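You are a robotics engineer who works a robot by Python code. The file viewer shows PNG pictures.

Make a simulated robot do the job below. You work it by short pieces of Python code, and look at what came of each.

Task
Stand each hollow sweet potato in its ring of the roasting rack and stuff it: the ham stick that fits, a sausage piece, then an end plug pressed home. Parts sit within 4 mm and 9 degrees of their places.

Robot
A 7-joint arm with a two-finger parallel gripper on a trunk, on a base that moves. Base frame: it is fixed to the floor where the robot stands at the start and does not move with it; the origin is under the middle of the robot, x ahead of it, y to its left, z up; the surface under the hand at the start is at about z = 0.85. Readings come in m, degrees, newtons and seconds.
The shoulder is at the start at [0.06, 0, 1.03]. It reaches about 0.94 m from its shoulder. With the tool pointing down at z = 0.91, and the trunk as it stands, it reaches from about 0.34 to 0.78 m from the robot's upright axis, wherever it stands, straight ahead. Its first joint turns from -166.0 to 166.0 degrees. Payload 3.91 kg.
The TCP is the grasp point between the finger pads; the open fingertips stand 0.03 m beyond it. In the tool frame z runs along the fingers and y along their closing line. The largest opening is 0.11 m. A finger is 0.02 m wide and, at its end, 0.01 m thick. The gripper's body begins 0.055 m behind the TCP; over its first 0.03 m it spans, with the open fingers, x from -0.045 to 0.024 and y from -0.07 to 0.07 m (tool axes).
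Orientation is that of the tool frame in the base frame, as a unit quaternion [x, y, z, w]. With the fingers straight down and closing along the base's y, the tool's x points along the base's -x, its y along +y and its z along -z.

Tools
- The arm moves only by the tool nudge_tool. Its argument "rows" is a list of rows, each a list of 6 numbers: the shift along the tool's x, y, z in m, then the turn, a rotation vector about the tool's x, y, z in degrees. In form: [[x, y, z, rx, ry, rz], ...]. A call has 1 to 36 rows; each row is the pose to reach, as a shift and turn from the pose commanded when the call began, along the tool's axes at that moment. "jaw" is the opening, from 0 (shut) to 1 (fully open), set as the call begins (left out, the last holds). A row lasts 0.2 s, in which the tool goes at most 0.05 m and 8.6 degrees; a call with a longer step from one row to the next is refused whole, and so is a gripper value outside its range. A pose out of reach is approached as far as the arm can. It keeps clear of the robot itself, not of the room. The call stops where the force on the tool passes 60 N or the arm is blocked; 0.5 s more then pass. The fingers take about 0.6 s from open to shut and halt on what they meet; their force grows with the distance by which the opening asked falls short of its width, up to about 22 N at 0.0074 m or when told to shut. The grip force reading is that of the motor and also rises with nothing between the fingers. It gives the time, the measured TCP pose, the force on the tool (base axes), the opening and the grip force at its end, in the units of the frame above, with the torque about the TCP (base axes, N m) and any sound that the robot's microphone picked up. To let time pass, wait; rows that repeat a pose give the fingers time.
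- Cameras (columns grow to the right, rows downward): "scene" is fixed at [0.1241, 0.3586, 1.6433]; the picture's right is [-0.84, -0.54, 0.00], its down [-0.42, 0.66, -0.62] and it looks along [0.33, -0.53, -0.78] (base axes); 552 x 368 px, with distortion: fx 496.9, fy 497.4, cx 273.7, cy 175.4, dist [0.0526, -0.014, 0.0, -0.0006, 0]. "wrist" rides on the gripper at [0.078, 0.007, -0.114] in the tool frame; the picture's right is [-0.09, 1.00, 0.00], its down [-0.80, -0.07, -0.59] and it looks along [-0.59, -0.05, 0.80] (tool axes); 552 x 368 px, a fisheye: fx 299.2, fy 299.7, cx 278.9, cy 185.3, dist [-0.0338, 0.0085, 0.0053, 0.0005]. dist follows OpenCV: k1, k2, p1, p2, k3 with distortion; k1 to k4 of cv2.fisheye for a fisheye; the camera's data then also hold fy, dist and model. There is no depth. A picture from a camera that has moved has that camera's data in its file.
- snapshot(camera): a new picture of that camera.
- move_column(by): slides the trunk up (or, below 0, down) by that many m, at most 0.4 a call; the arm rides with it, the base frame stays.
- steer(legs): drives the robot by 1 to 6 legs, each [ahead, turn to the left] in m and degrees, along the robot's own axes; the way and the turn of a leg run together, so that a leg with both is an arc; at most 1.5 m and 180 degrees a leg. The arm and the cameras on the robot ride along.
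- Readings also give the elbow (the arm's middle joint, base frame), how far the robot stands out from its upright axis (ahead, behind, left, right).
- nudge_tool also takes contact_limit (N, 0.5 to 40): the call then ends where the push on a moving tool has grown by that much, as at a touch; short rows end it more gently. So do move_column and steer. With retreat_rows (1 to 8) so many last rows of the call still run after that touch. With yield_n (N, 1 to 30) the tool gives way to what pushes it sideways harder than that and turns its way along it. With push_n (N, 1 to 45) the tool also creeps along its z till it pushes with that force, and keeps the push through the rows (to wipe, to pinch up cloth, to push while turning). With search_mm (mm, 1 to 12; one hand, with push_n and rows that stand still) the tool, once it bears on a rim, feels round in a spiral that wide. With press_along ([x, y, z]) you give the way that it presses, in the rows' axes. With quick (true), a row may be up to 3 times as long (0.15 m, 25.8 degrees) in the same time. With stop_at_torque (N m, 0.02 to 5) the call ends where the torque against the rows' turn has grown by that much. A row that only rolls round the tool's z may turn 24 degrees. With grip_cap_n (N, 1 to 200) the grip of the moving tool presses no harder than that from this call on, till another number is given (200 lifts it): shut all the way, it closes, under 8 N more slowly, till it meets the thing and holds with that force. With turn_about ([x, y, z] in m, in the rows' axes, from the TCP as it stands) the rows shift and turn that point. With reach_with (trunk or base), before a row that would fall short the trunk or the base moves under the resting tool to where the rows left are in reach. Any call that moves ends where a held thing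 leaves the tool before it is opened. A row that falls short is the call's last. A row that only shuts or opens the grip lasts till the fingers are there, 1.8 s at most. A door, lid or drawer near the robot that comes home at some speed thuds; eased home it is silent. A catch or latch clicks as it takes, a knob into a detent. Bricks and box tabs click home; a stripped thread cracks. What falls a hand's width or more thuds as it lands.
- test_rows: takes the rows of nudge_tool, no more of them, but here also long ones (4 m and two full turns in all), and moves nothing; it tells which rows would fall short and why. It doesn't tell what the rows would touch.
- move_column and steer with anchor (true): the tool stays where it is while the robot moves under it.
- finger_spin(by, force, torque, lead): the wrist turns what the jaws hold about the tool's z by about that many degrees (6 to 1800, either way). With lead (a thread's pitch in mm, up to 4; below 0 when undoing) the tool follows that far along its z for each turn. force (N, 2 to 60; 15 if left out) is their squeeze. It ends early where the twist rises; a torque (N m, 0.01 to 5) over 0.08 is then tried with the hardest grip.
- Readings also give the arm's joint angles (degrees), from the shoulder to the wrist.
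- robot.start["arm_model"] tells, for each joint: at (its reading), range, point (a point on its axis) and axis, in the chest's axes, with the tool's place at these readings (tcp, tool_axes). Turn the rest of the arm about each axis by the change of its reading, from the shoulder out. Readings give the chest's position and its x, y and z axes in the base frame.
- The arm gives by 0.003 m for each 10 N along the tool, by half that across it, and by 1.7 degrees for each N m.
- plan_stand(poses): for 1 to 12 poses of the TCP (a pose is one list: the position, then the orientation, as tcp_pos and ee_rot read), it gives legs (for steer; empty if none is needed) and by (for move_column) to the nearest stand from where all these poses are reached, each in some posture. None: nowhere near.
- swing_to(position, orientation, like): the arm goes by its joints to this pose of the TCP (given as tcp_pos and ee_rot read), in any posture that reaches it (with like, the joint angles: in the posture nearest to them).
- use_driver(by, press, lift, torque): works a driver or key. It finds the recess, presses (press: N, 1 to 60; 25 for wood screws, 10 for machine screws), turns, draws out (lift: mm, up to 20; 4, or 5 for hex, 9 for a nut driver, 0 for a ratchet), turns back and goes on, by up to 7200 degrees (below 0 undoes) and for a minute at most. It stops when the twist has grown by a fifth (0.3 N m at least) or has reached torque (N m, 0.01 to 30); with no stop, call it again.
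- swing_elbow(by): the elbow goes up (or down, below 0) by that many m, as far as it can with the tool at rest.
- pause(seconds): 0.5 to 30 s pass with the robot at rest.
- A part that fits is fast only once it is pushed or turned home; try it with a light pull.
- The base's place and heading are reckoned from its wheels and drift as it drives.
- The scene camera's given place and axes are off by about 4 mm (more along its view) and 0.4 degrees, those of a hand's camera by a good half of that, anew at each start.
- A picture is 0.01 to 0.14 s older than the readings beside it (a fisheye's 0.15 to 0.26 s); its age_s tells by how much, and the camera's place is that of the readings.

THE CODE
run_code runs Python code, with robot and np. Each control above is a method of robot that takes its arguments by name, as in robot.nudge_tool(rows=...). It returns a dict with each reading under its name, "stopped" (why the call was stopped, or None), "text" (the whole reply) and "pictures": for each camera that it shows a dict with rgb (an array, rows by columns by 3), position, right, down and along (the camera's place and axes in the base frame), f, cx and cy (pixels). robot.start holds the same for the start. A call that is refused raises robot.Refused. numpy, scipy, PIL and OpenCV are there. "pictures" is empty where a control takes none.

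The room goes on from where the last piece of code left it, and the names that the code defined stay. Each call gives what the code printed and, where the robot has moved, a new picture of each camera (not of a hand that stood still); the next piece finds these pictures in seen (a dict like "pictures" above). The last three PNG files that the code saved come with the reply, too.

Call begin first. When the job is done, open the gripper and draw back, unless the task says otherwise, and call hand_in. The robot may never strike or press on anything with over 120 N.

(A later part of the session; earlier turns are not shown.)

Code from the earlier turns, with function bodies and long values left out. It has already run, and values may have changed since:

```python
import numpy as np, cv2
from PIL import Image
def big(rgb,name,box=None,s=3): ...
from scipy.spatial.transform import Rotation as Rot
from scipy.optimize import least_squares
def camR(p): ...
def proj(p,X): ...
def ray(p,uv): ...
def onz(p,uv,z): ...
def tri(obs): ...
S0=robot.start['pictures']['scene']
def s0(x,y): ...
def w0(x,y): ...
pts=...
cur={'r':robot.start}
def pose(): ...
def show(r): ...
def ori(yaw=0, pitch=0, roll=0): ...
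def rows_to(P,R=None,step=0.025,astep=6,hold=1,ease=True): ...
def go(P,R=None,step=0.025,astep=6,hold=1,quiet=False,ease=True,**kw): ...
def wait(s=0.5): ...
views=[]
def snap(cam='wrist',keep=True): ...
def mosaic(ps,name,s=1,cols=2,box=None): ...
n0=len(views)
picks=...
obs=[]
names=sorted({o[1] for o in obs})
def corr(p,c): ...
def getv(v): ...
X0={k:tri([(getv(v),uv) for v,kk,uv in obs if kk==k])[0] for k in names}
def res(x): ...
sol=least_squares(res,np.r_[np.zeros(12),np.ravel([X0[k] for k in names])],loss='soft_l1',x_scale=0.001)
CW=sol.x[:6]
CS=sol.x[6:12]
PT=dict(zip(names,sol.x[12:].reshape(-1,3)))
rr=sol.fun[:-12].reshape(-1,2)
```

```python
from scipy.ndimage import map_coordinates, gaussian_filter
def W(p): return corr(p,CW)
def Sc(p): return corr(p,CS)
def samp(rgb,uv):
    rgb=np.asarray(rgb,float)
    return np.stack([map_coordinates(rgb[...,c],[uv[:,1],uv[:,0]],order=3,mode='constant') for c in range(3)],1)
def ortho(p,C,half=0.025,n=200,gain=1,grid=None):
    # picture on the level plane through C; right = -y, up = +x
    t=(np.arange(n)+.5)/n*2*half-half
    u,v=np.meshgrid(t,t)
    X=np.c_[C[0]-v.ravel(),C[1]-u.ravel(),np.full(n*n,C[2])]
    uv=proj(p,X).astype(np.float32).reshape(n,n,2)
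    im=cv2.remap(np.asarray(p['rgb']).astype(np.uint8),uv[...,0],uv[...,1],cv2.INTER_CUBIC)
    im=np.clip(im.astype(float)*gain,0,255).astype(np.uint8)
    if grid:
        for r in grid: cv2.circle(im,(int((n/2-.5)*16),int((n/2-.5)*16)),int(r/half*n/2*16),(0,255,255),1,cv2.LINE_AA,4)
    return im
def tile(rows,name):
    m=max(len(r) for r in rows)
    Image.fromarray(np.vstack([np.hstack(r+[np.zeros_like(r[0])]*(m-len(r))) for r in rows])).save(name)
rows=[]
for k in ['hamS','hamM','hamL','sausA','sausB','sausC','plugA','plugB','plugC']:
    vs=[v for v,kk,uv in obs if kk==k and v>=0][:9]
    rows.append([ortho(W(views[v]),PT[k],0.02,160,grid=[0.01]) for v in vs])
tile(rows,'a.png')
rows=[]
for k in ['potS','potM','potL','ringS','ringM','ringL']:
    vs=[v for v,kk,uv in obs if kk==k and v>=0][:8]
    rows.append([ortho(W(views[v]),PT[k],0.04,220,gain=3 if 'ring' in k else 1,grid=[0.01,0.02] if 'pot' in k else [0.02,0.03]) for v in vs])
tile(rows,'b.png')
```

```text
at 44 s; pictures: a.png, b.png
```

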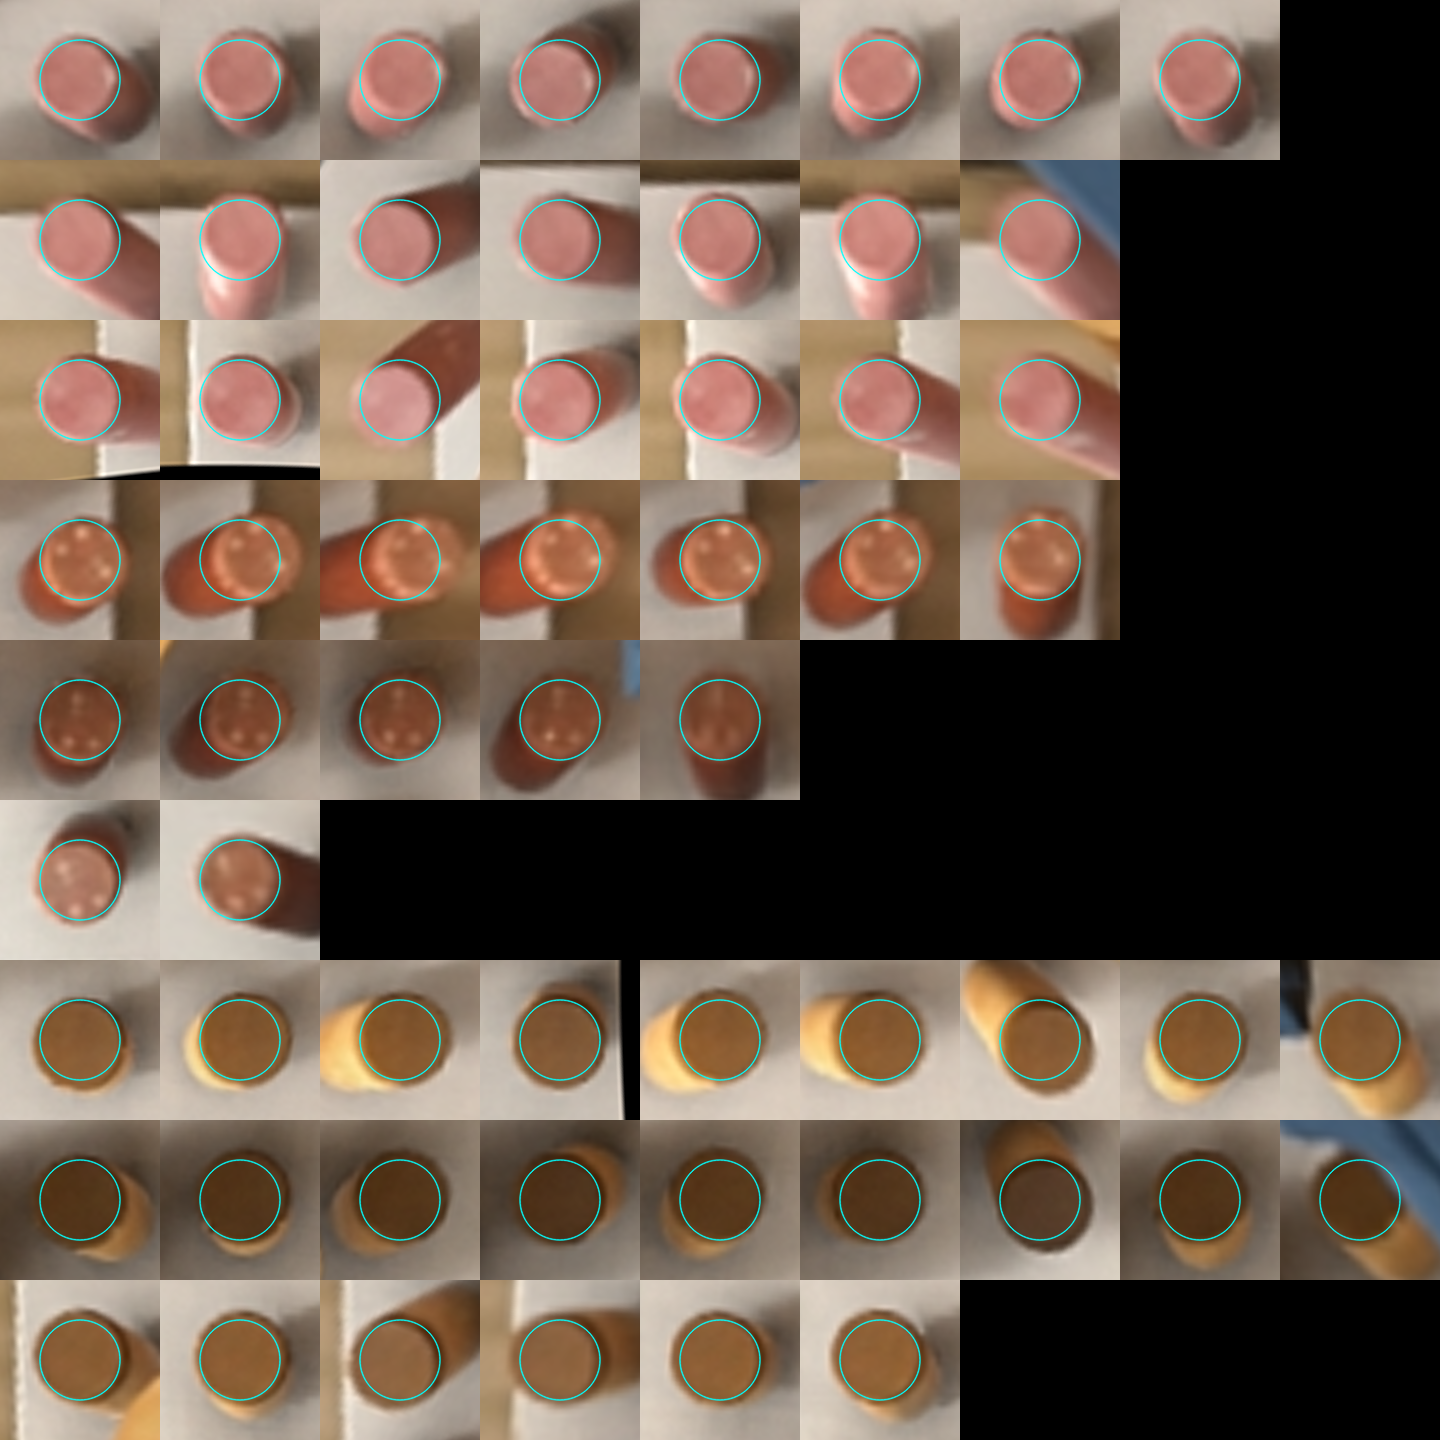

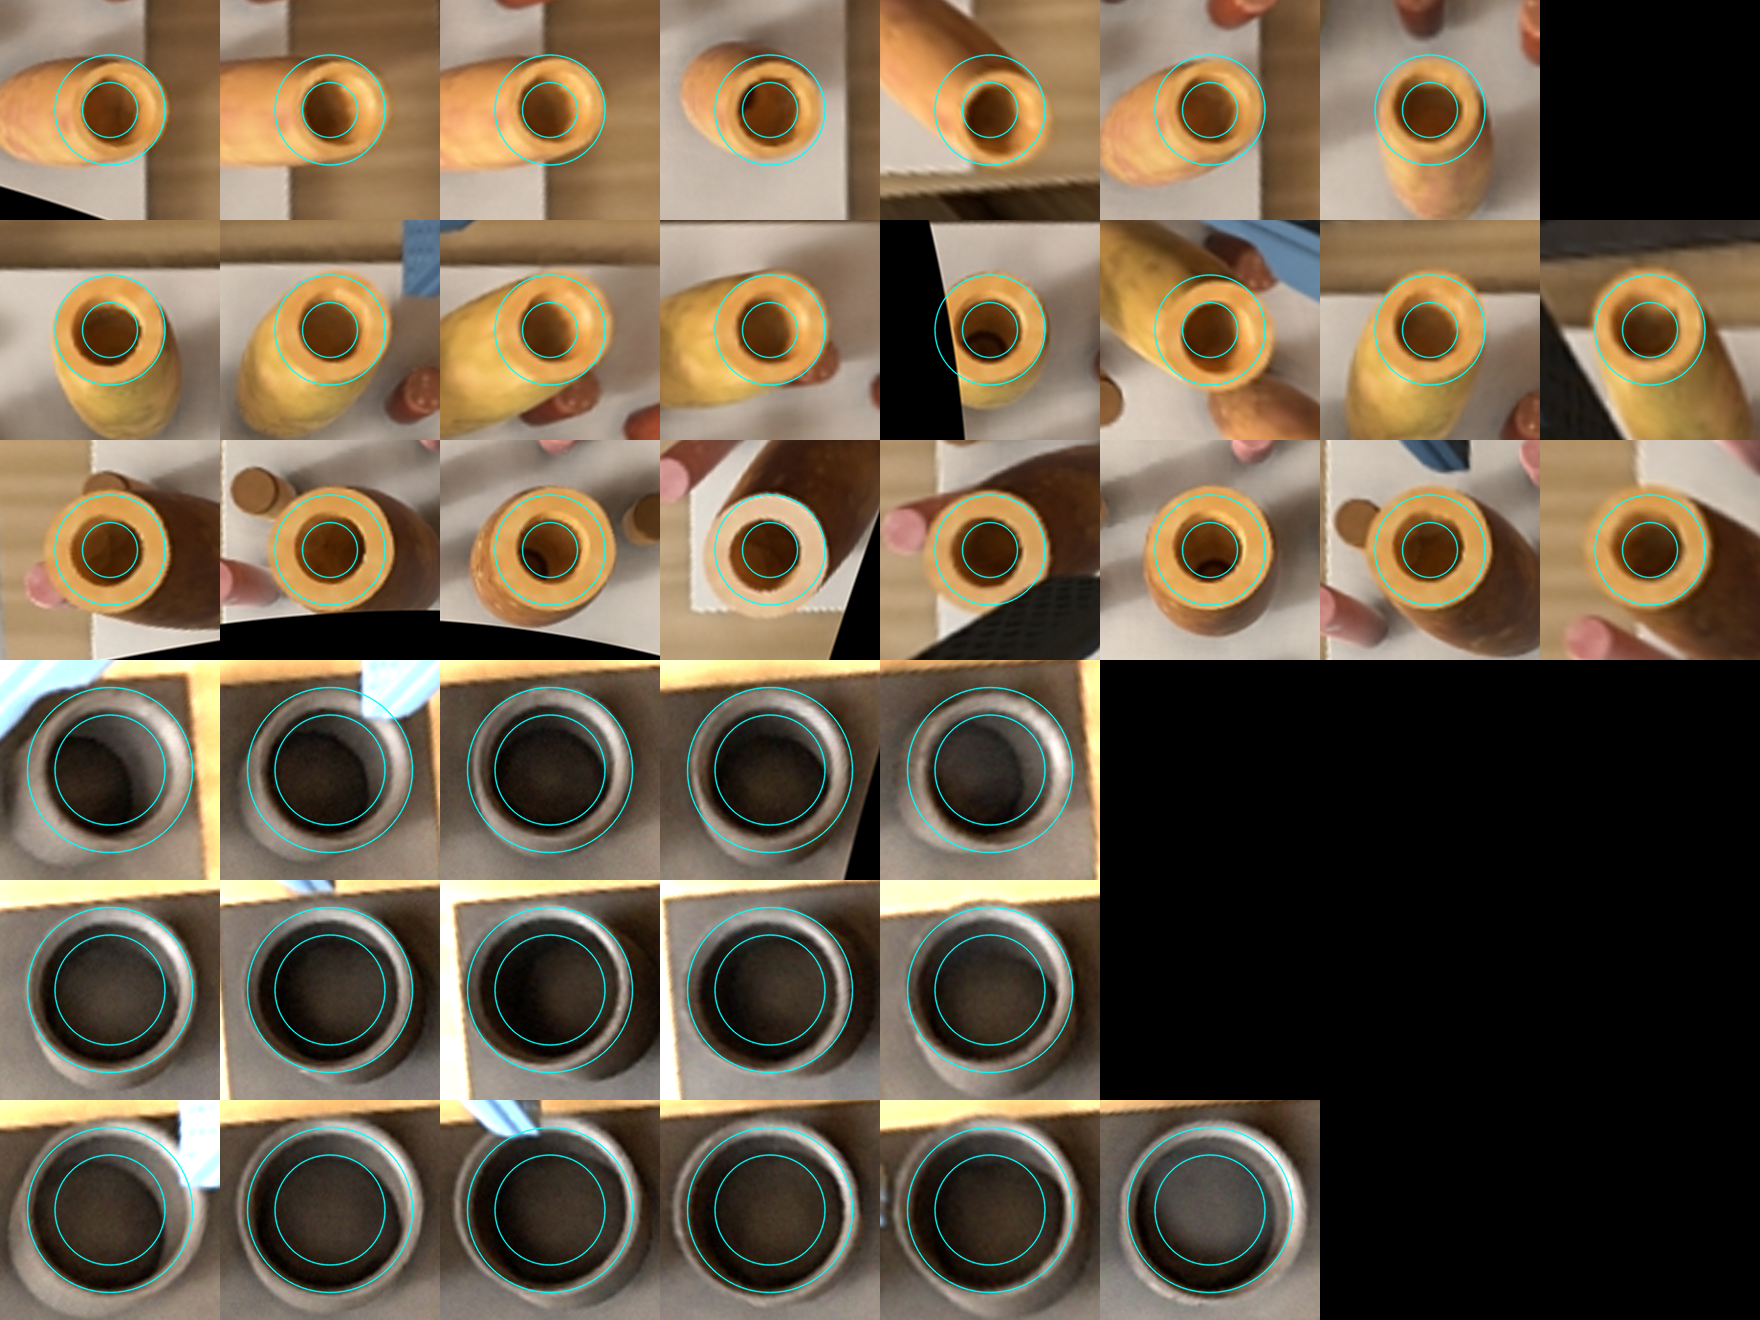

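```python
def jaw(w,n=4,**kw):
    r=robot.nudge_tool(rows=[[0]*6]*n,jaw=float(np.clip(w/0.11,0,1)),**kw); cur['r']=r; show(r); return r
go([0.37,-0.09,1.06],ori(0,0))
fv=[]
for w in [0.11,0.06,0.022,0.0]:
    jaw(w); wait(); fv.append(snap(keep=False)); fv[-1]['open']=cur['r']['opening']
sc=snap('scene')
def t2b(p,X): return p['tcp']+Rot.from_quat(p['q']).apply(X)
ims=[]
for p in fv:
    im=cv2.resize(np.asarray(p['rgb']).astype(np.uint8)[80:250,100:470],None,fx=4,fy=4,interpolation=cv2.INTER_CUBIC)
    o=p['open']/2
    for s in (-1,1):
        uv=proj(W(p),t2b(p,[[0.01,s*o,0],[0.01,s*o,0.03],[-0.01,s*o,0.03],[-0.01,s*o,0]]))
        for u in uv: cv2.circle(im,(int((u[0]-100+.5)*4),int((u[1]-80+.5)*4)),3,(255,0,0),-1)
        uv=proj(p,t2b(p,[[0.01,s*o,0.03],[-0.01,s*o,0.03]]))
        for u in uv: cv2.circle(im,(int((u[0]-100+.5)*4),int((u[1]-80+.5)*4)),3,(0,255,0),-1)
    ims.append(im)
tile([[ims[0]],[ims[1]]],'a.png'); tile([[ims[2]],[ims[3]]],'b.png')
```

```text
t 45.1 tcp [0.3708, -0.0923, 1.0601] rpy [ 0.  -0.1  0. ] F [0.8, 0.5, 0.8] M [0.03, 0.03, -0.02] open 0.1099 grip 0.1 stop None []
t 46.0 tcp [0.3707, -0.0922, 1.0603] rpy [ 0.  -0.1  0. ] F [-0.2, -0.3, 0.1] M [0.0, -0.01, -0.02] open 0.1099 grip 0.1 stop None []
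t 47.9 tcp [0.3707, -0.0921, 1.0602] rpy [ 0.  -0.1  0. ] F [-0.1, -0.3, 0.2] M [0.01, -0.01, -0.01] open 0.0601 grip 0.0 stop None []
t 49.6 tcp [0.3707, -0.0921, 1.0602] rpy [ 0.  -0.1  0. ] F [-0.5, 0.2, -0.1] M [0.0, 0.02, 0.01] open 0.022 grip 0.1 stop None []
t 51.3 tcp [0.3707, -0.092, 1.0601] rpy [ 0.  -0.1  0. ] F [-0.4, -0.6, 0.4] M [-0.01, 0.0, -0.04] open 0.0 grip 17.5 stop None []
at 52 s; pictures: scene, wrist, a.png, b.png
```

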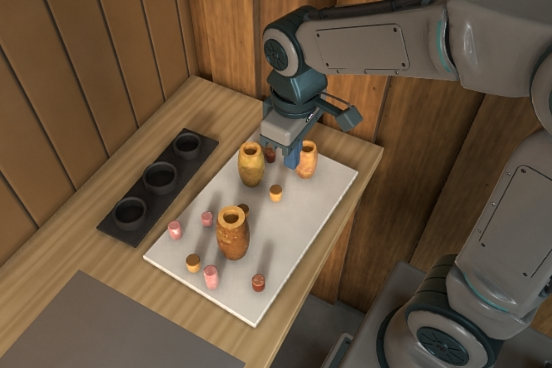

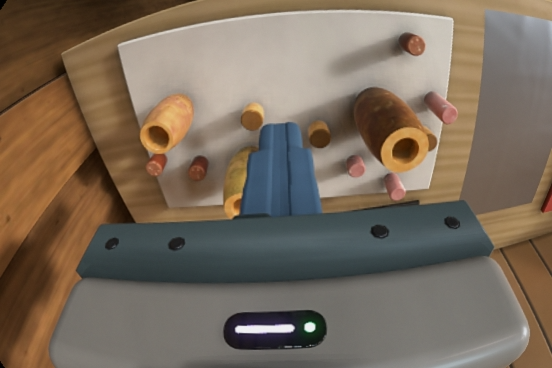

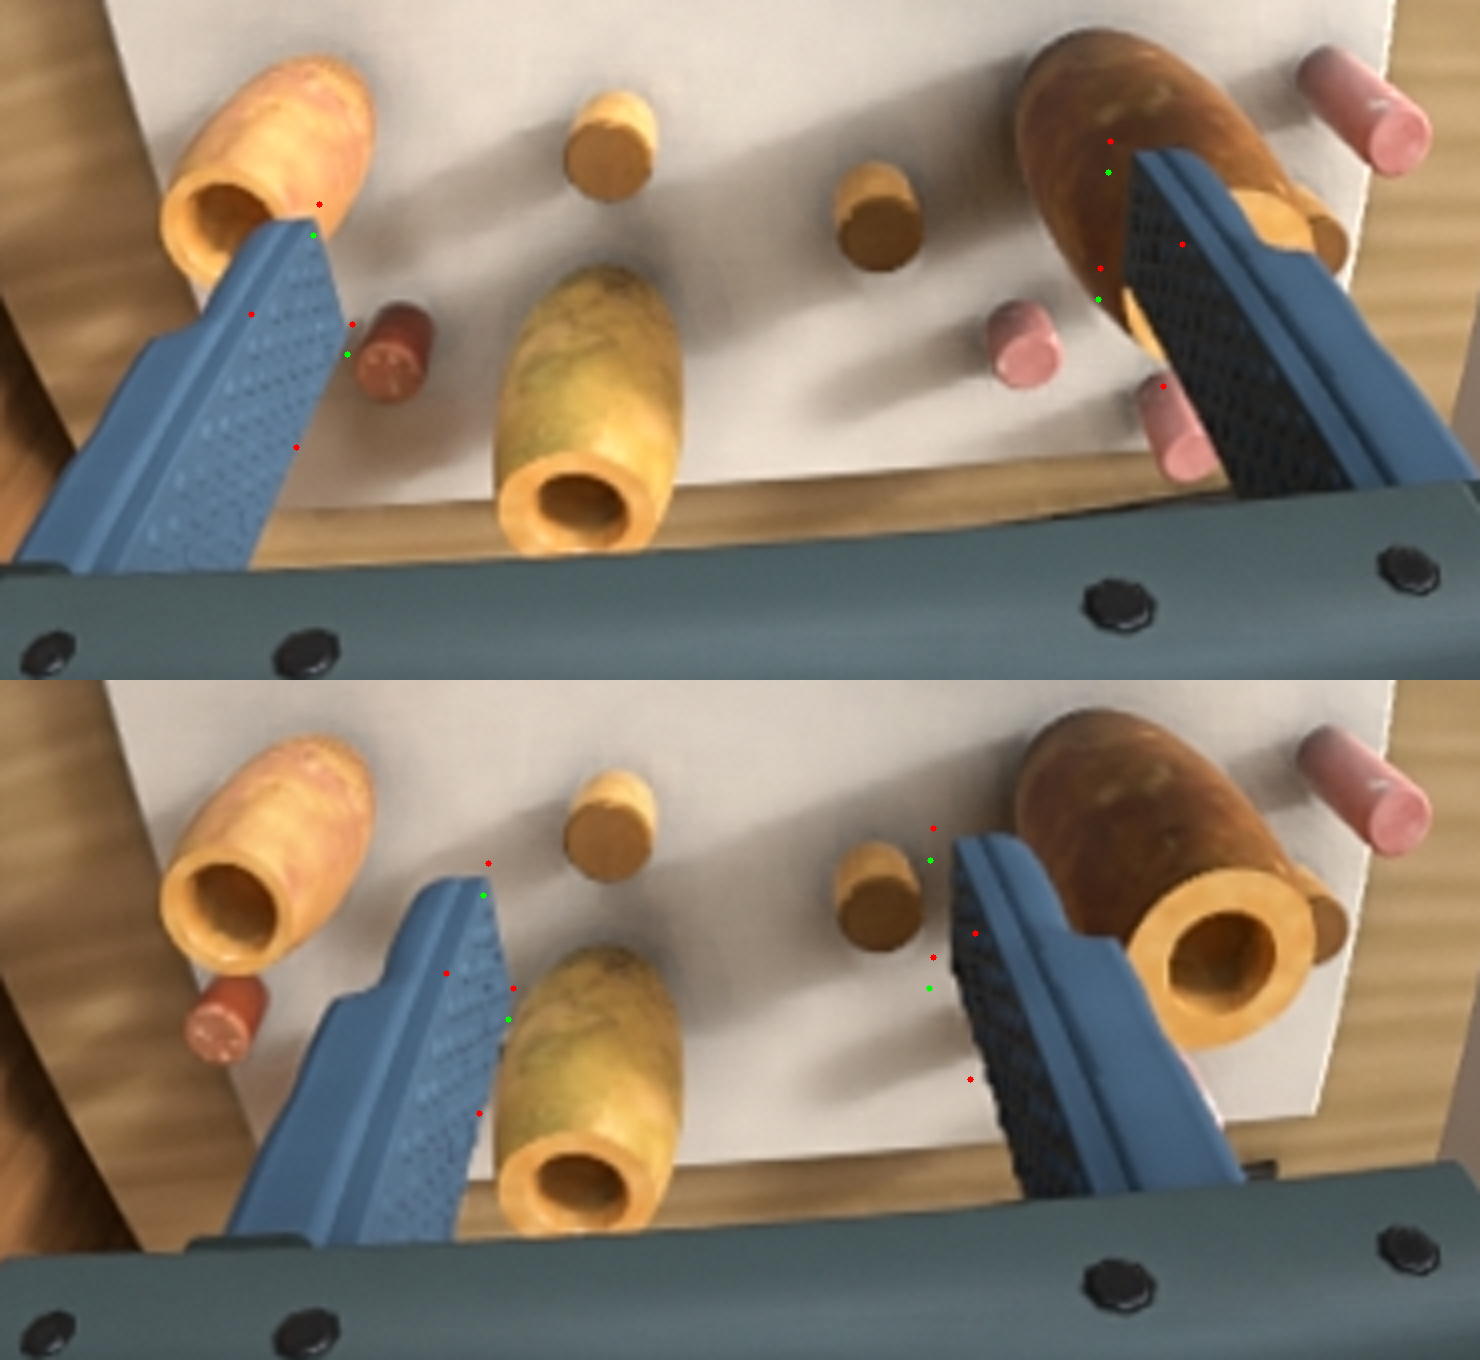

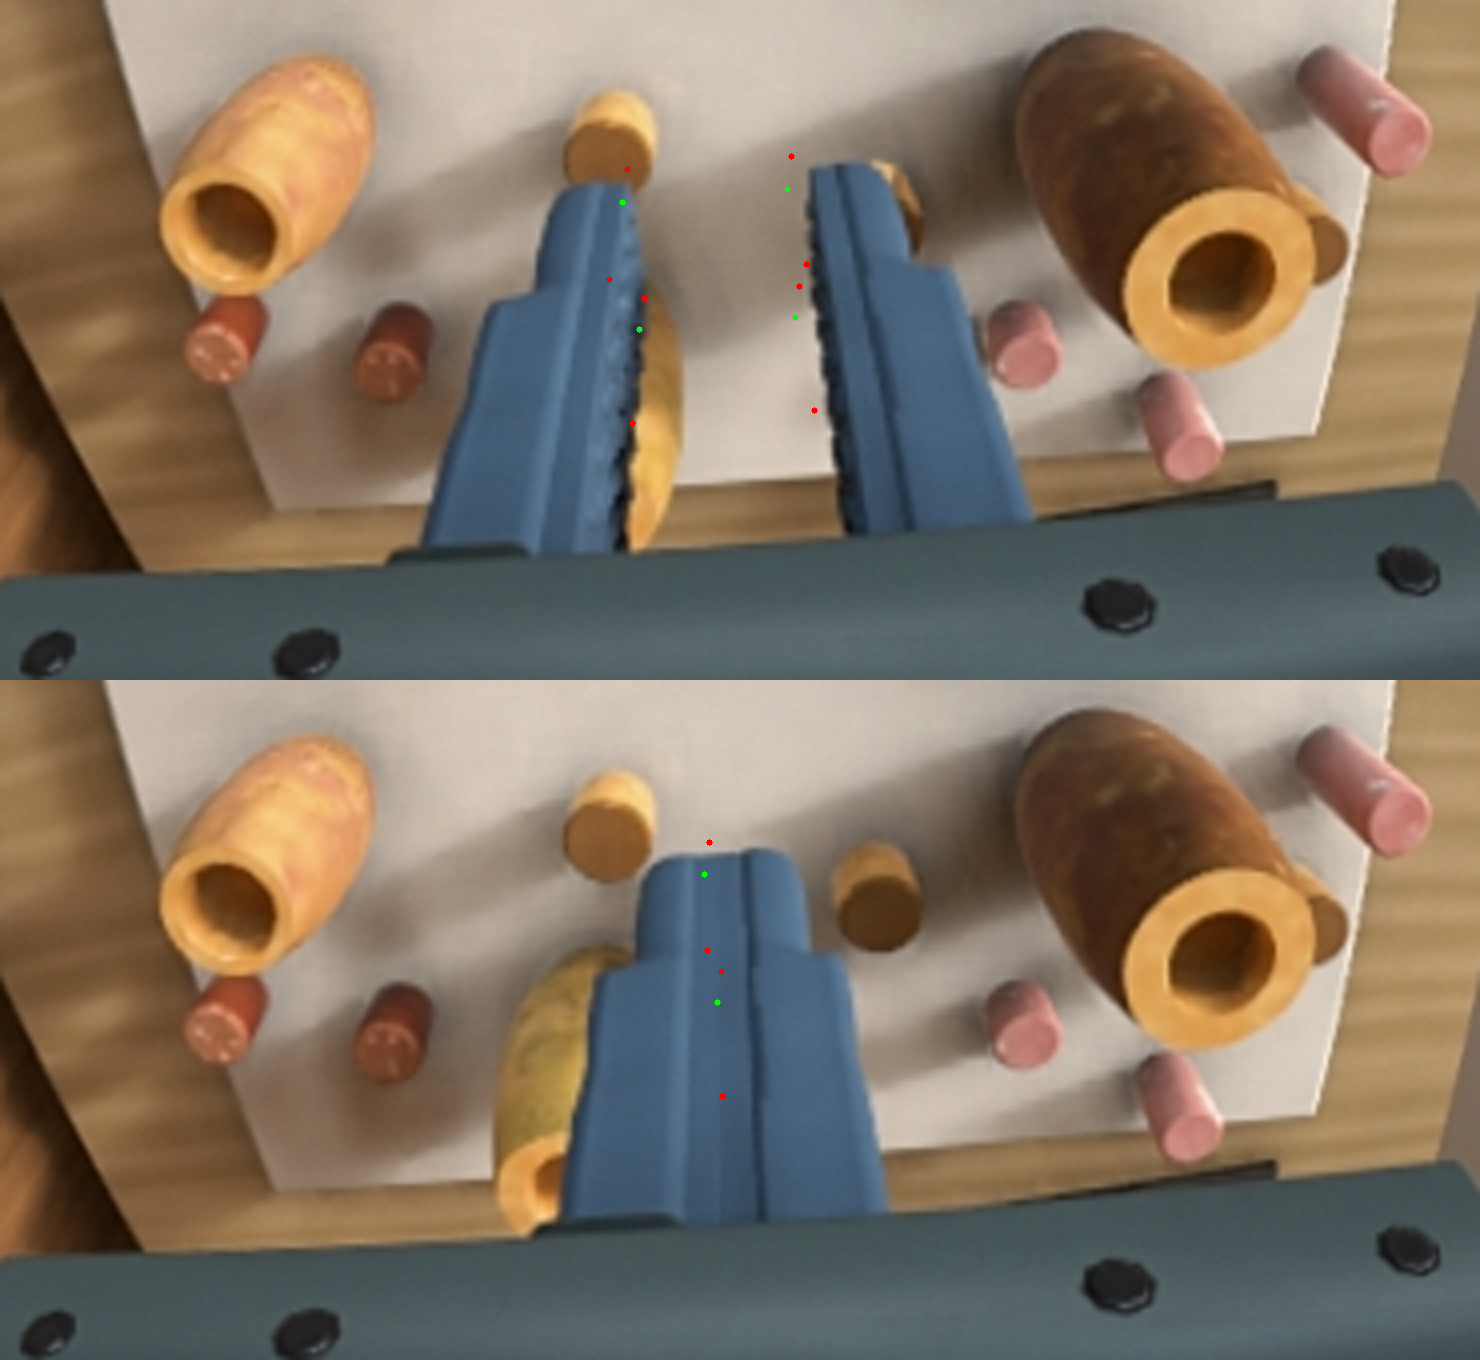

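```python
def f4(x,y): return (100+(x+.5)/4-.5,80+(y+.5)/4-.5)
fo=[(0,-1,0,(314,218)),(0,1,0,(1135,151)),(1,-1,0,(485,197)),(1,1,0,(955,159)),(2,-1,0,(628,183)),(2,1,0,(811,168)),(3,1,0,(718,175)),
    (0,-1,1,(344,326)),(0,1,1,(1124,283)),(1,-1,1,(510,305)),(1,1,1,(952,285))]
def rf(x):
    return np.ravel([proj(W(fv[i]),t2b(fv[i],[x[e],x[2]+s*(fv[i]['open']/2+x[4]),x[3]]))[0]-f4(*uv) for i,s,e,uv in fo])
s=least_squares(rf,[0.01,-0.01,0,0.03,0],x_scale=0.001); print(s.x,s.fun.round(1))
go([0.365,-0.09,0.915],ori(0,0)); go([0.365,-0.09,0.902],ori(0,0)); wait(); show(cur['r'])
r=go([0.365,-0.09,0.885],ori(0,0),step=0.001,ease=False,contact_limit=2.5); print(r['text'])
r=wait(1); show(r)
tv=snap()
```

```text
[ 0.0105 -0.0079  0.0013  0.0246  0.0006] [-0.4 -0.2 -0.1  0.6  0.4 -0.2 -0.4  0.2  0.3 -0.2 -0.8  0.1  1.1 -0.3 -0.1  1.1 -0.  -2.5  0.   2.4  0.  -0.8]
t 53.9 tcp [0.3647, -0.0902, 0.916] rpy [-0.  -0.1  0.1] F [0.0, -0.2, -0.5] M [0.02, 0.02, -0.02] open 0.0 grip 17.1 stop None []
t 54.6 tcp [0.3651, -0.0897, 0.9007] rpy [ 0.  -0.1  0. ] F [-0.5, -0.4, 0.4] M [-0.01, -0.03, 0.0] open 0.0 grip 17.1 stop None []
t 55.1 tcp [0.3653, -0.0897, 0.9007] rpy [ 0.  -0.1  0. ] F [0.0, -0.6, 0.1] M [-0.01, -0.01, 0.03] open 0.0 grip 17.4 stop None []
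t 58.0 tcp [0.3653, -0.0895, 0.8917] rpy [ 0.  -0.1  0. ] F [-0.1, -0.5, -0.1] M [-0.02, -0.01, 0.0] open 0.0 grip 17.8 stop stopped in row 12: the force on the tool changed by as much as was asked; the commanded pose now lies on the row's line, as far along as the tool got []
clock: 58.0
tcp_pos: [0.3653, -0.0895, 0.8917]
ee_rot: [0.0, 1.0, 0.0, 0.001]
ft_force: [-0.1, -0.5, -0.1]
moment: [-0.02, -0.01, 0.0]
opening: 0.0
grip_force: 17.8
joint angles: [6.8, 13.5, -10.5, 139.6, 5.4, 27.2, -22.0]
elbow: [0.1817, -0.0236, 1.3935]
joints allow a turn about the tool's z of: [250.0, -220.0]
trunk travel left (down, up): [-0.475, 0.135]
robot x, y, heading: [0.0021, -0.0001, 0.0]
stands out: [0.421, 0.25, 0.258, 0.258]
chest position: [-0.0007, -0.001, 1.0301]
chest axes: [[1.0, 0.0, 0.0], [0.0, 1.0, -0.0001], [0.0, 0.0001, 1.0]]
stopped in row 12: the force on the tool changed by as much as was asked; the commanded pose now lies on the row's line, as far along as the tool got
t 59.0 tcp [0.3653, -0.0895, 0.8917] rpy [ 0.  -0.1  0. ] F [-0.3, 0.0, 0.7] M [-0.05, 0.03, 0.01] open 0.0 grip 17.5 stop None []
at 59 s; pictures: scene, wrist
```

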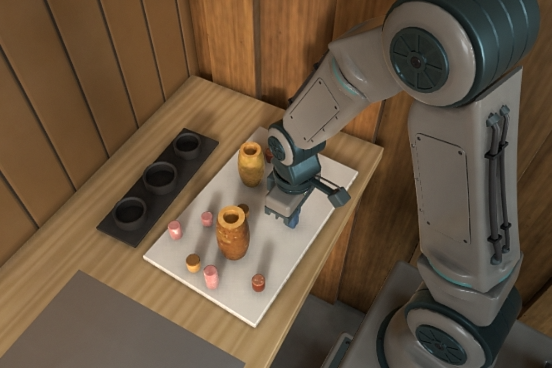

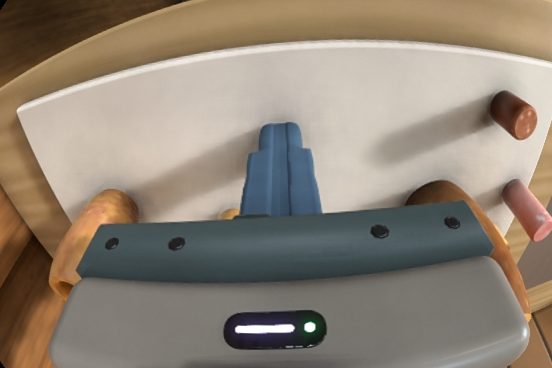

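```python
for i in range(2):
    r=robot.nudge_tool(rows=[[0,0,0.0007,0,0,0]]*5); cur['r']=r; show(r)
go([0.365,-0.09,0.96],ori(0,0)); 
go([0.365,-0.09,1.04],ori(0,0)); jaw(0.11)
```

```text
t 60.0 tcp [0.3653, -0.0895, 0.8917] rpy [ 0.  -0.1  0. ] F [0.3, 0.0, 3.3] M [0.03, 0.03, -0.01] open 0.0 grip 17.3 stop None []
t 61.1 tcp [0.3653, -0.0895, 0.8917] rpy [0. 0. 0.] F [-0.2, 0.5, 6.6] M [-0.01, 0.05, 0.01] open 0.0 grip 17.0 stop None []
t 62.3 tcp [0.3639, -0.0893, 0.9582] rpy [0. 0. 0.] F [-0.8, 0.0, -0.2] M [0.03, 0.0, -0.06] open 0.0 grip 17.2 stop None []
t 64.1 tcp [0.3658, -0.0913, 1.04] rpy [0. 0. 0.] F [0.2, 1.2, 0.1] M [-0.01, 0.01, -0.01] open 0.0 grip 17.1 stop None []
t 65.6 tcp [0.3658, -0.091, 1.04] rpy [0. 0. 0.] F [0.6, 0.1, -0.2] M [0.04, 0.02, 0.02] open 0.1098 grip 0.1 stop None []
at 66 s; pictures: scene, wrist
```

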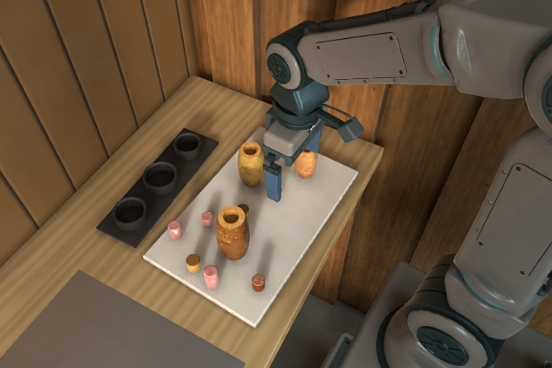

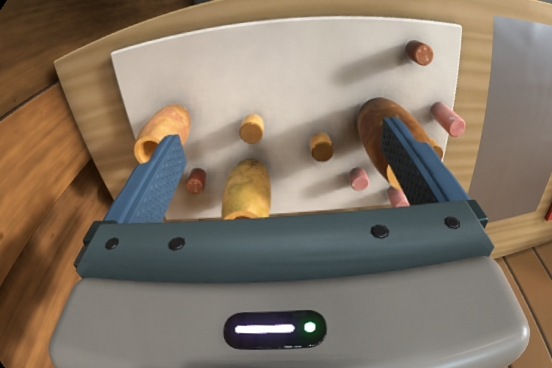

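```python
ZB=0.8617
def circ(C,r,n=60):
    a=np.linspace(0,2*np.pi,n); return np.c_[C[0]+r*np.cos(a),C[1]+r*np.sin(a),np.full(n,C[2])]
def crop(p,C,half=50,s=5,curves=(),gain=1,cols=None):
    uv=proj(p,C)[0]; x0,y0=uv-half
    M=np.array([[s,0,-x0*s],[0,s,-y0*s]])
    im=cv2.warpAffine(np.asarray(p['rgb']).astype(np.uint8),M,(int(2*half*s),int(2*half*s)),flags=cv2.INTER_CUBIC)
    im=np.clip(im.astype(float)*gain,0,255).astype(np.uint8)
    for i,c in enumerate(curves):
        q=(proj(p,c)-[x0,y0])*s
        cv2.polylines(im,[np.round(q*16).astype(np.int32)],False,cols[i] if cols else (0,255,255),1,cv2.LINE_AA,4)
    return im
prof={'potS':(0.016,0.0225,0.0185),'potM':(0.018,0.0255,0.0205),'potL':(0.02,0.0285,0.0228)}
rows=[]
for k,vs in dict(potS=[0,4,12],potM=[0,14,15],potL=[0,2,8]).items():
    C=PT[k]; H=C[2]-ZB; rb,rm,rt=prof[k]
    cs=[circ([C[0],C[1],ZB],rb),circ([C[0],C[1],ZB+H/2],rm),circ(C,rt)]
    mid=[C[0],C[1],ZB+H*0.6]
    rows.append([crop(Sc(S0),mid,36,6,cs)]+[crop(W(views[v]),mid,54,4,cs) for v in vs])
tile(rows,'a.png')
```

```text
at 66 s; pictures: a.png
```

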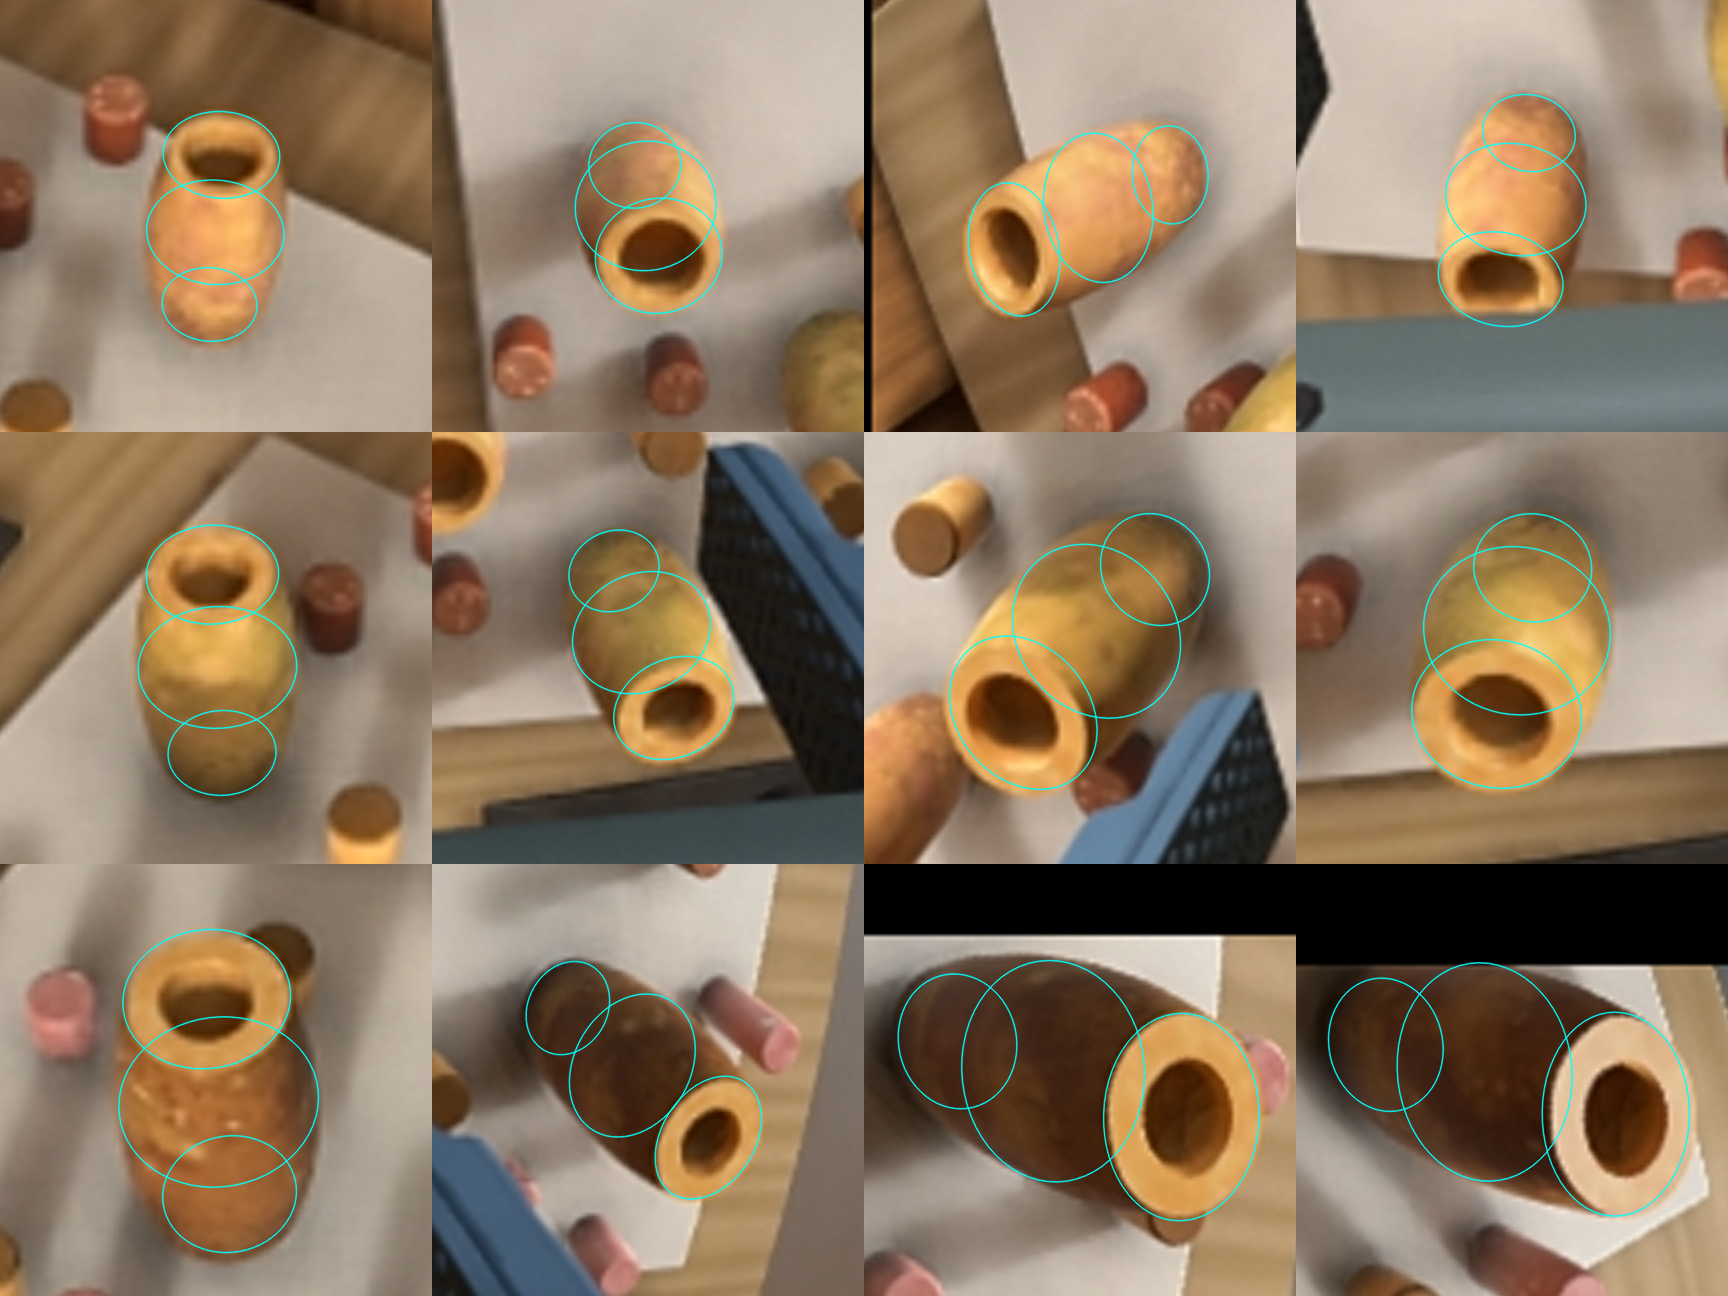

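```python
rows=[]
rin={'ringS':0.0225,'ringM':0.0255,'ringL':0.0285}
for k,vs in dict(ringS=[5,7,9,14],ringM=[5,6,8,10],ringL=[5,6,8,14]).items():
    C=PT[k]
    cs=[circ([C[0],C[1],0.858],rin[k]),circ([C[0],C[1],0.880],rin[k]+0.006)]
    rows.append([crop(W(views[v]),C,44,5,cs,gain=3.5) for v in vs])
tile(rows,'a.png')
```

```text
at 66 s; pictures: a.png
```

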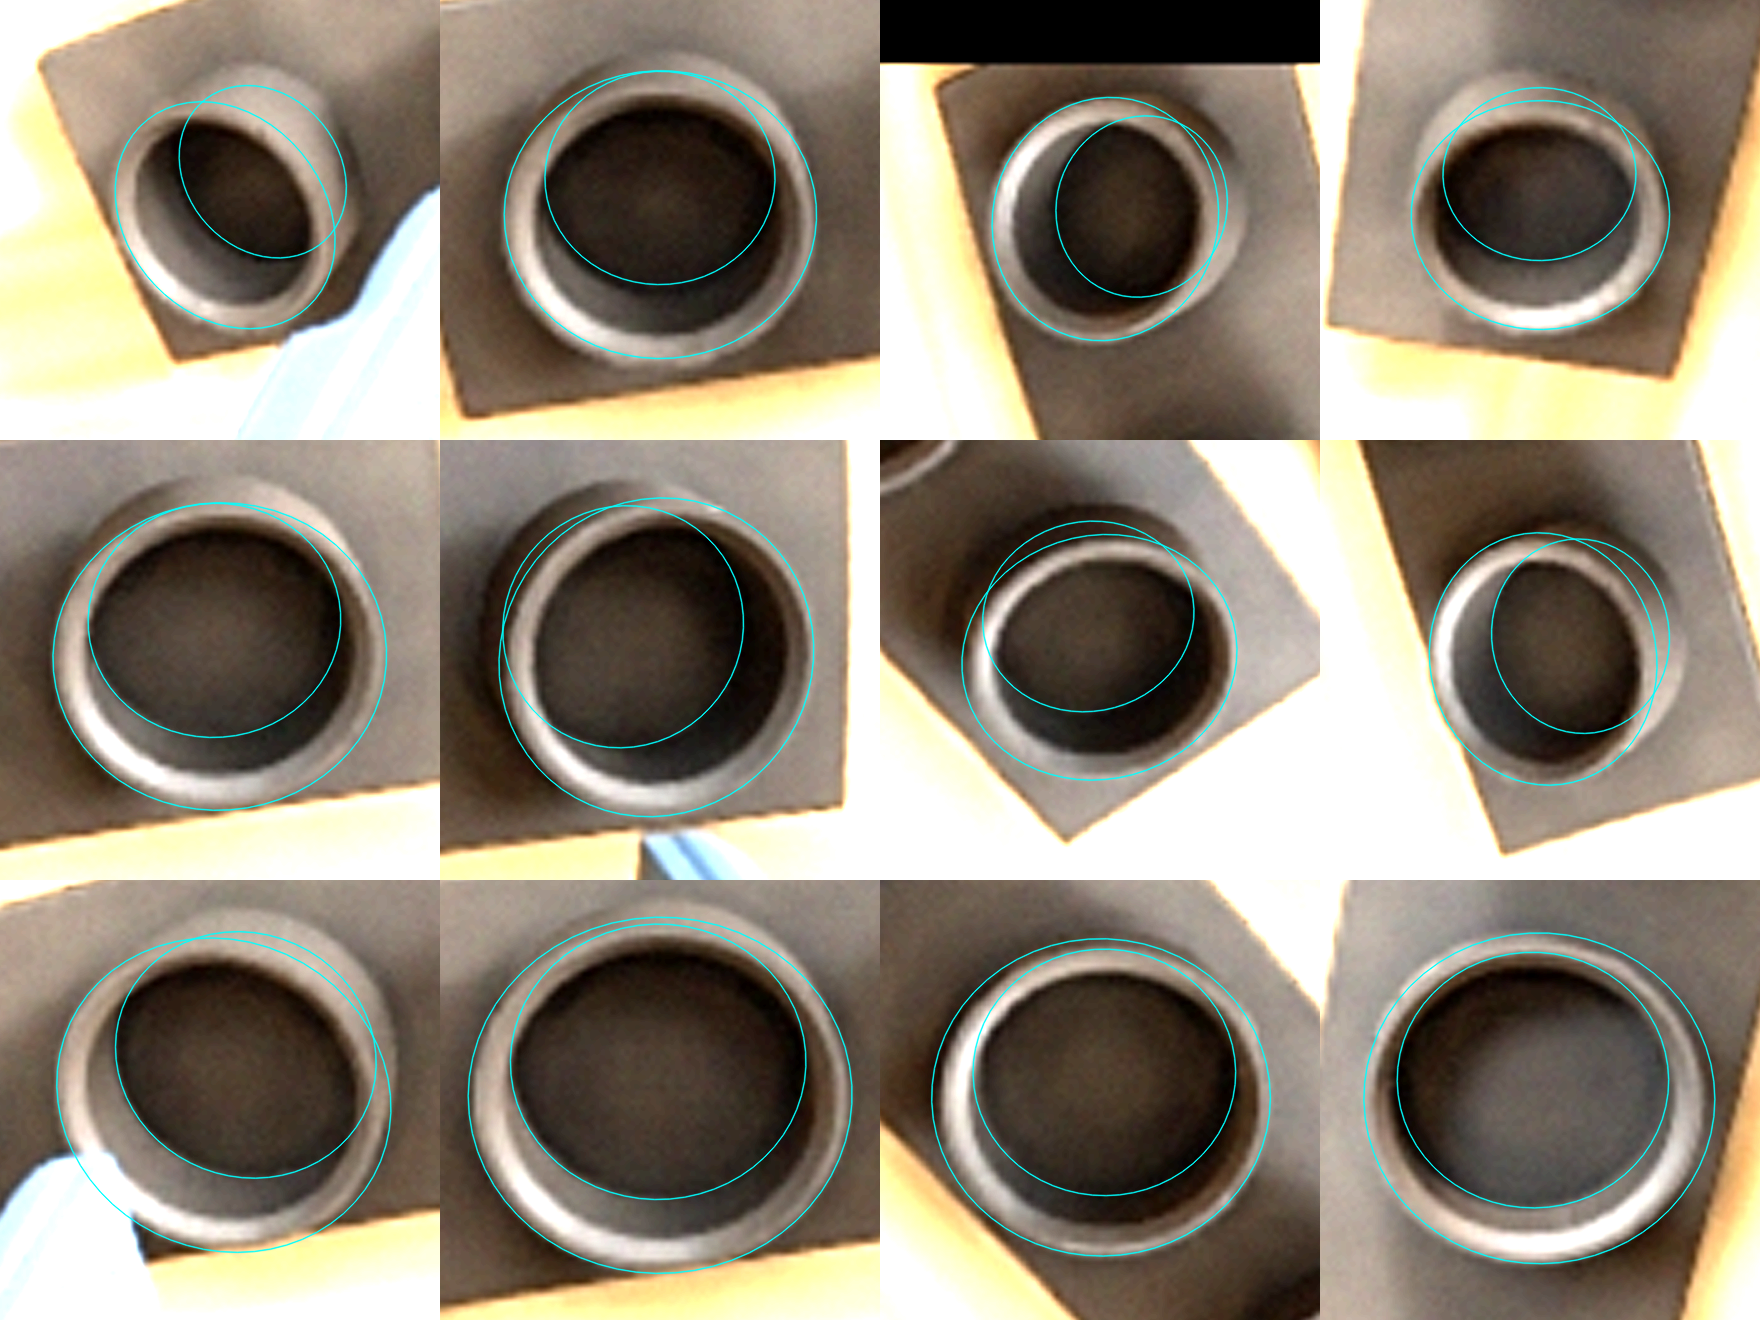

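```python
def err(P,R):
    p,r=pose(); return np.linalg.norm(np.array(P)-p),np.degrees((r.inv()*R).magnitude())
def goto(P,R,tol=0.0004,n=3,**kw):
    r=go(P,R,quiet=True,hold=2,**kw)
    if r['stopped']: return r
    for i in range(n):
        e,a=err(P,R)
        if e<tol and a<0.25: break
        r=go(P,R,quiet=True,hold=2)
        if r['stopped']: return r
    show(r); return r
R0=ori(0,0)
C=PT['potS']
jaw(0.075)
goto([C[0],C[1],1.0],R0); wait(); p=snap()
cs=[circ([C[0],C[1],ZB],0.017),circ([C[0],C[1],ZB+0.038],0.0235),circ(C,0.0185)]
a=crop(W(p),[C[0],C[1],0.91],90,4,cs)
goto([C[0],C[1],0.96],R0); 
r=go([C[0],C[1],0.920],R0,step=0.01,contact_limit=6); 
if not r['stopped']: goto([C[0],C[1],0.920],R0)
wait(); p=snap()
b=crop(W(p),[C[0],C[1],0.90],90,4,cs)
tile([[a,b]],'a.png')
```

```text
t 66.8 tcp [0.3658, -0.091, 1.0399] rpy [0. 0. 0.] F [-0.7, -0.3, -0.2] M [-0.03, 0.01, 0.01] open 0.0748 grip 0.0 stop None []
t 71.0 tcp [0.4066, -0.2102, 1.0013] rpy [0. 0. 0.] F [-0.1, 0.0, 0.0] M [-0.02, -0.01, -0.02] open 0.0748 grip 0.0 stop None []
t 74.6 tcp [0.4049, -0.2097, 0.9583] rpy [0. 0. 0.] F [0.6, 0.0, 0.0] M [-0.01, 0.02, -0.01] open 0.0748 grip 0.0 stop None []
t 76.7 tcp [0.4054, -0.2089, 0.9212] rpy [0. 0. 0.] F [0.3, -0.5, -0.1] M [-0.03, 0.0, -0.01] open 0.0748 grip 0.0 stop None []
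t 79.6 tcp [0.4038, -0.2103, 0.9175] rpy [0. 0. 0.] F [-0.3, 0.0, -0.4] M [0.0, 0.01, 0.02] open 0.0748 grip 0.1 stop None []
at 80 s; pictures: scene, wrist, a.png
```

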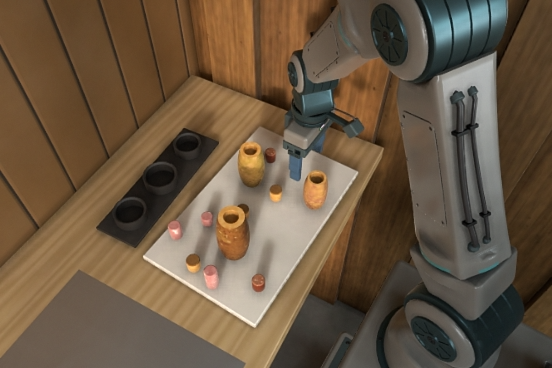

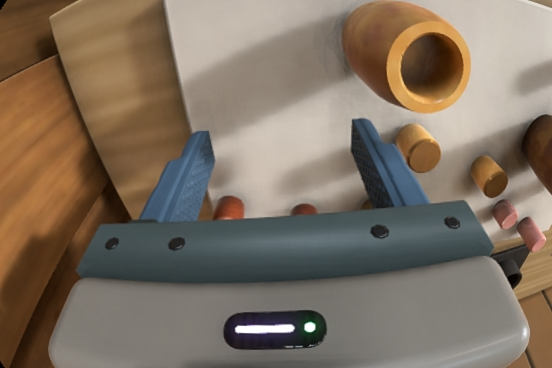

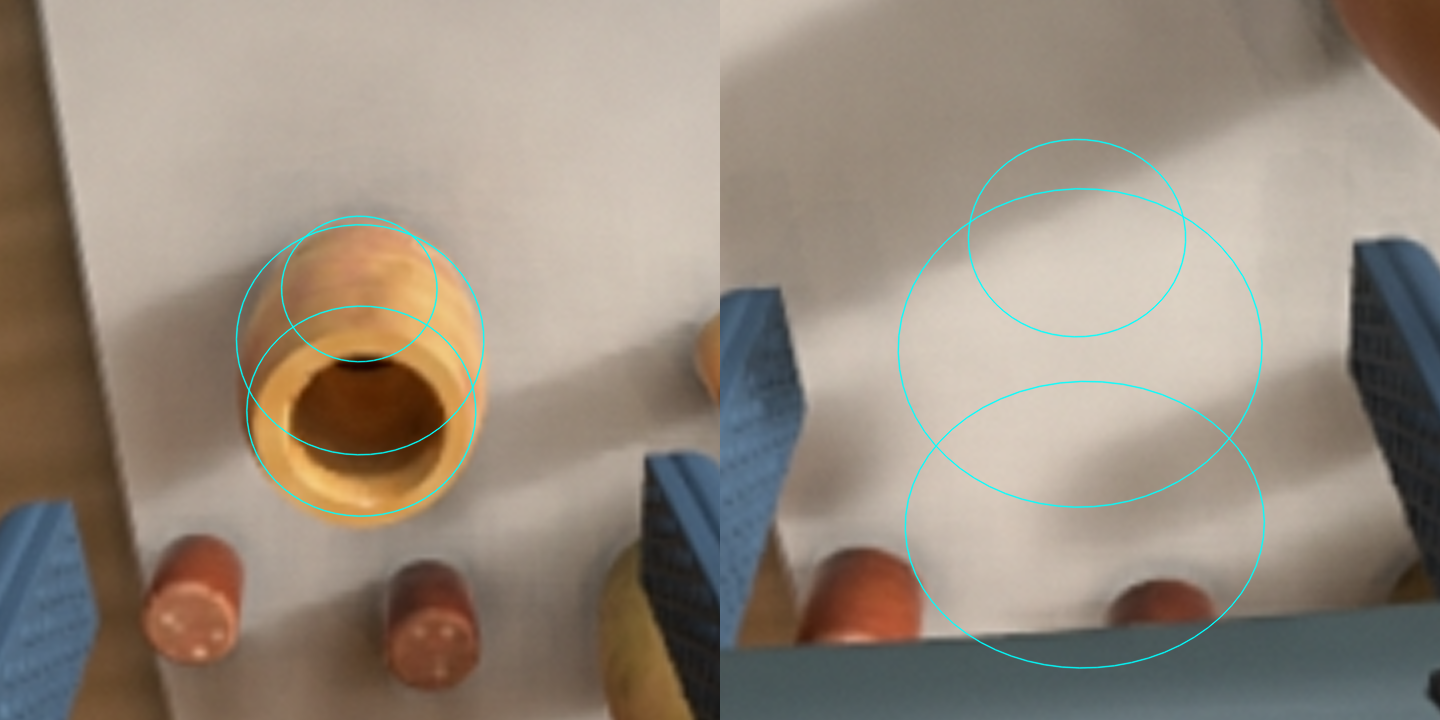

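```python
p_low=views[-1]
P,_=pose()
go([P[0],P[1],1.02],R0,step=0.015); wait(); pa=snap(); 
go([0.36,-0.14,1.06],R0); wait(); pb=snap(); sc=snap('scene')
def allcurves():
    cs=[]
    for k in names:
        if k[:3] in('ham','sau','plu'): cs.append(circ(PT[k],0.011))
        if k[:3]=='pot': cs.append(circ(PT[k],0.02))
        if k[:3]=='rin': cs.append(circ(PT[k],rin[k]+0.006))
    return cs
def overlay(p,cs,s=3,box=(0,0,552,240)):
    im=cv2.resize(np.asarray(p['rgb']).astype(np.uint8)[box[1]:box[3],box[0]:box[2]],None,fx=s,fy=s,interpolation=cv2.INTER_CUBIC)
    for c in cs:
        q=(proj(p,c)-box[:2]+.5)*s-.5
        if np.abs(q).max()<1e4: cv2.polylines(im,[np.round(q*16).astype(np.int32)],False,(0,255,255),1,cv2.LINE_AA,4)
    return im
tile([[overlay(W(pa),allcurves())],[overlay(W(pb),allcurves())]],'a.png')
tile([[overlay(Sc(sc),allcurves(),4,(80,110,380,340))]],'b.png')
print(onz(W(p_low),(429,66),0.937))
```

```text
t 82.4 tcp [0.4045, -0.2107, 1.021] rpy [0. 0. 0.] F [-0.4, 0.9, -0.5] M [0.0, -0.03, -0.02] open 0.0748 grip 0.1 stop None []
t 84.5 tcp [0.3582, -0.1391, 1.0601] rpy [-0.  -0.1  0.1] F [-0.8, -0.4, -0.1] M [-0.02, -0.04, 0.01] open 0.0748 grip 0.1 stop None []
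[[ 0.3535 -0.1545  0.937 ]]
at 85 s; pictures: scene, wrist, a.png, b.png
```

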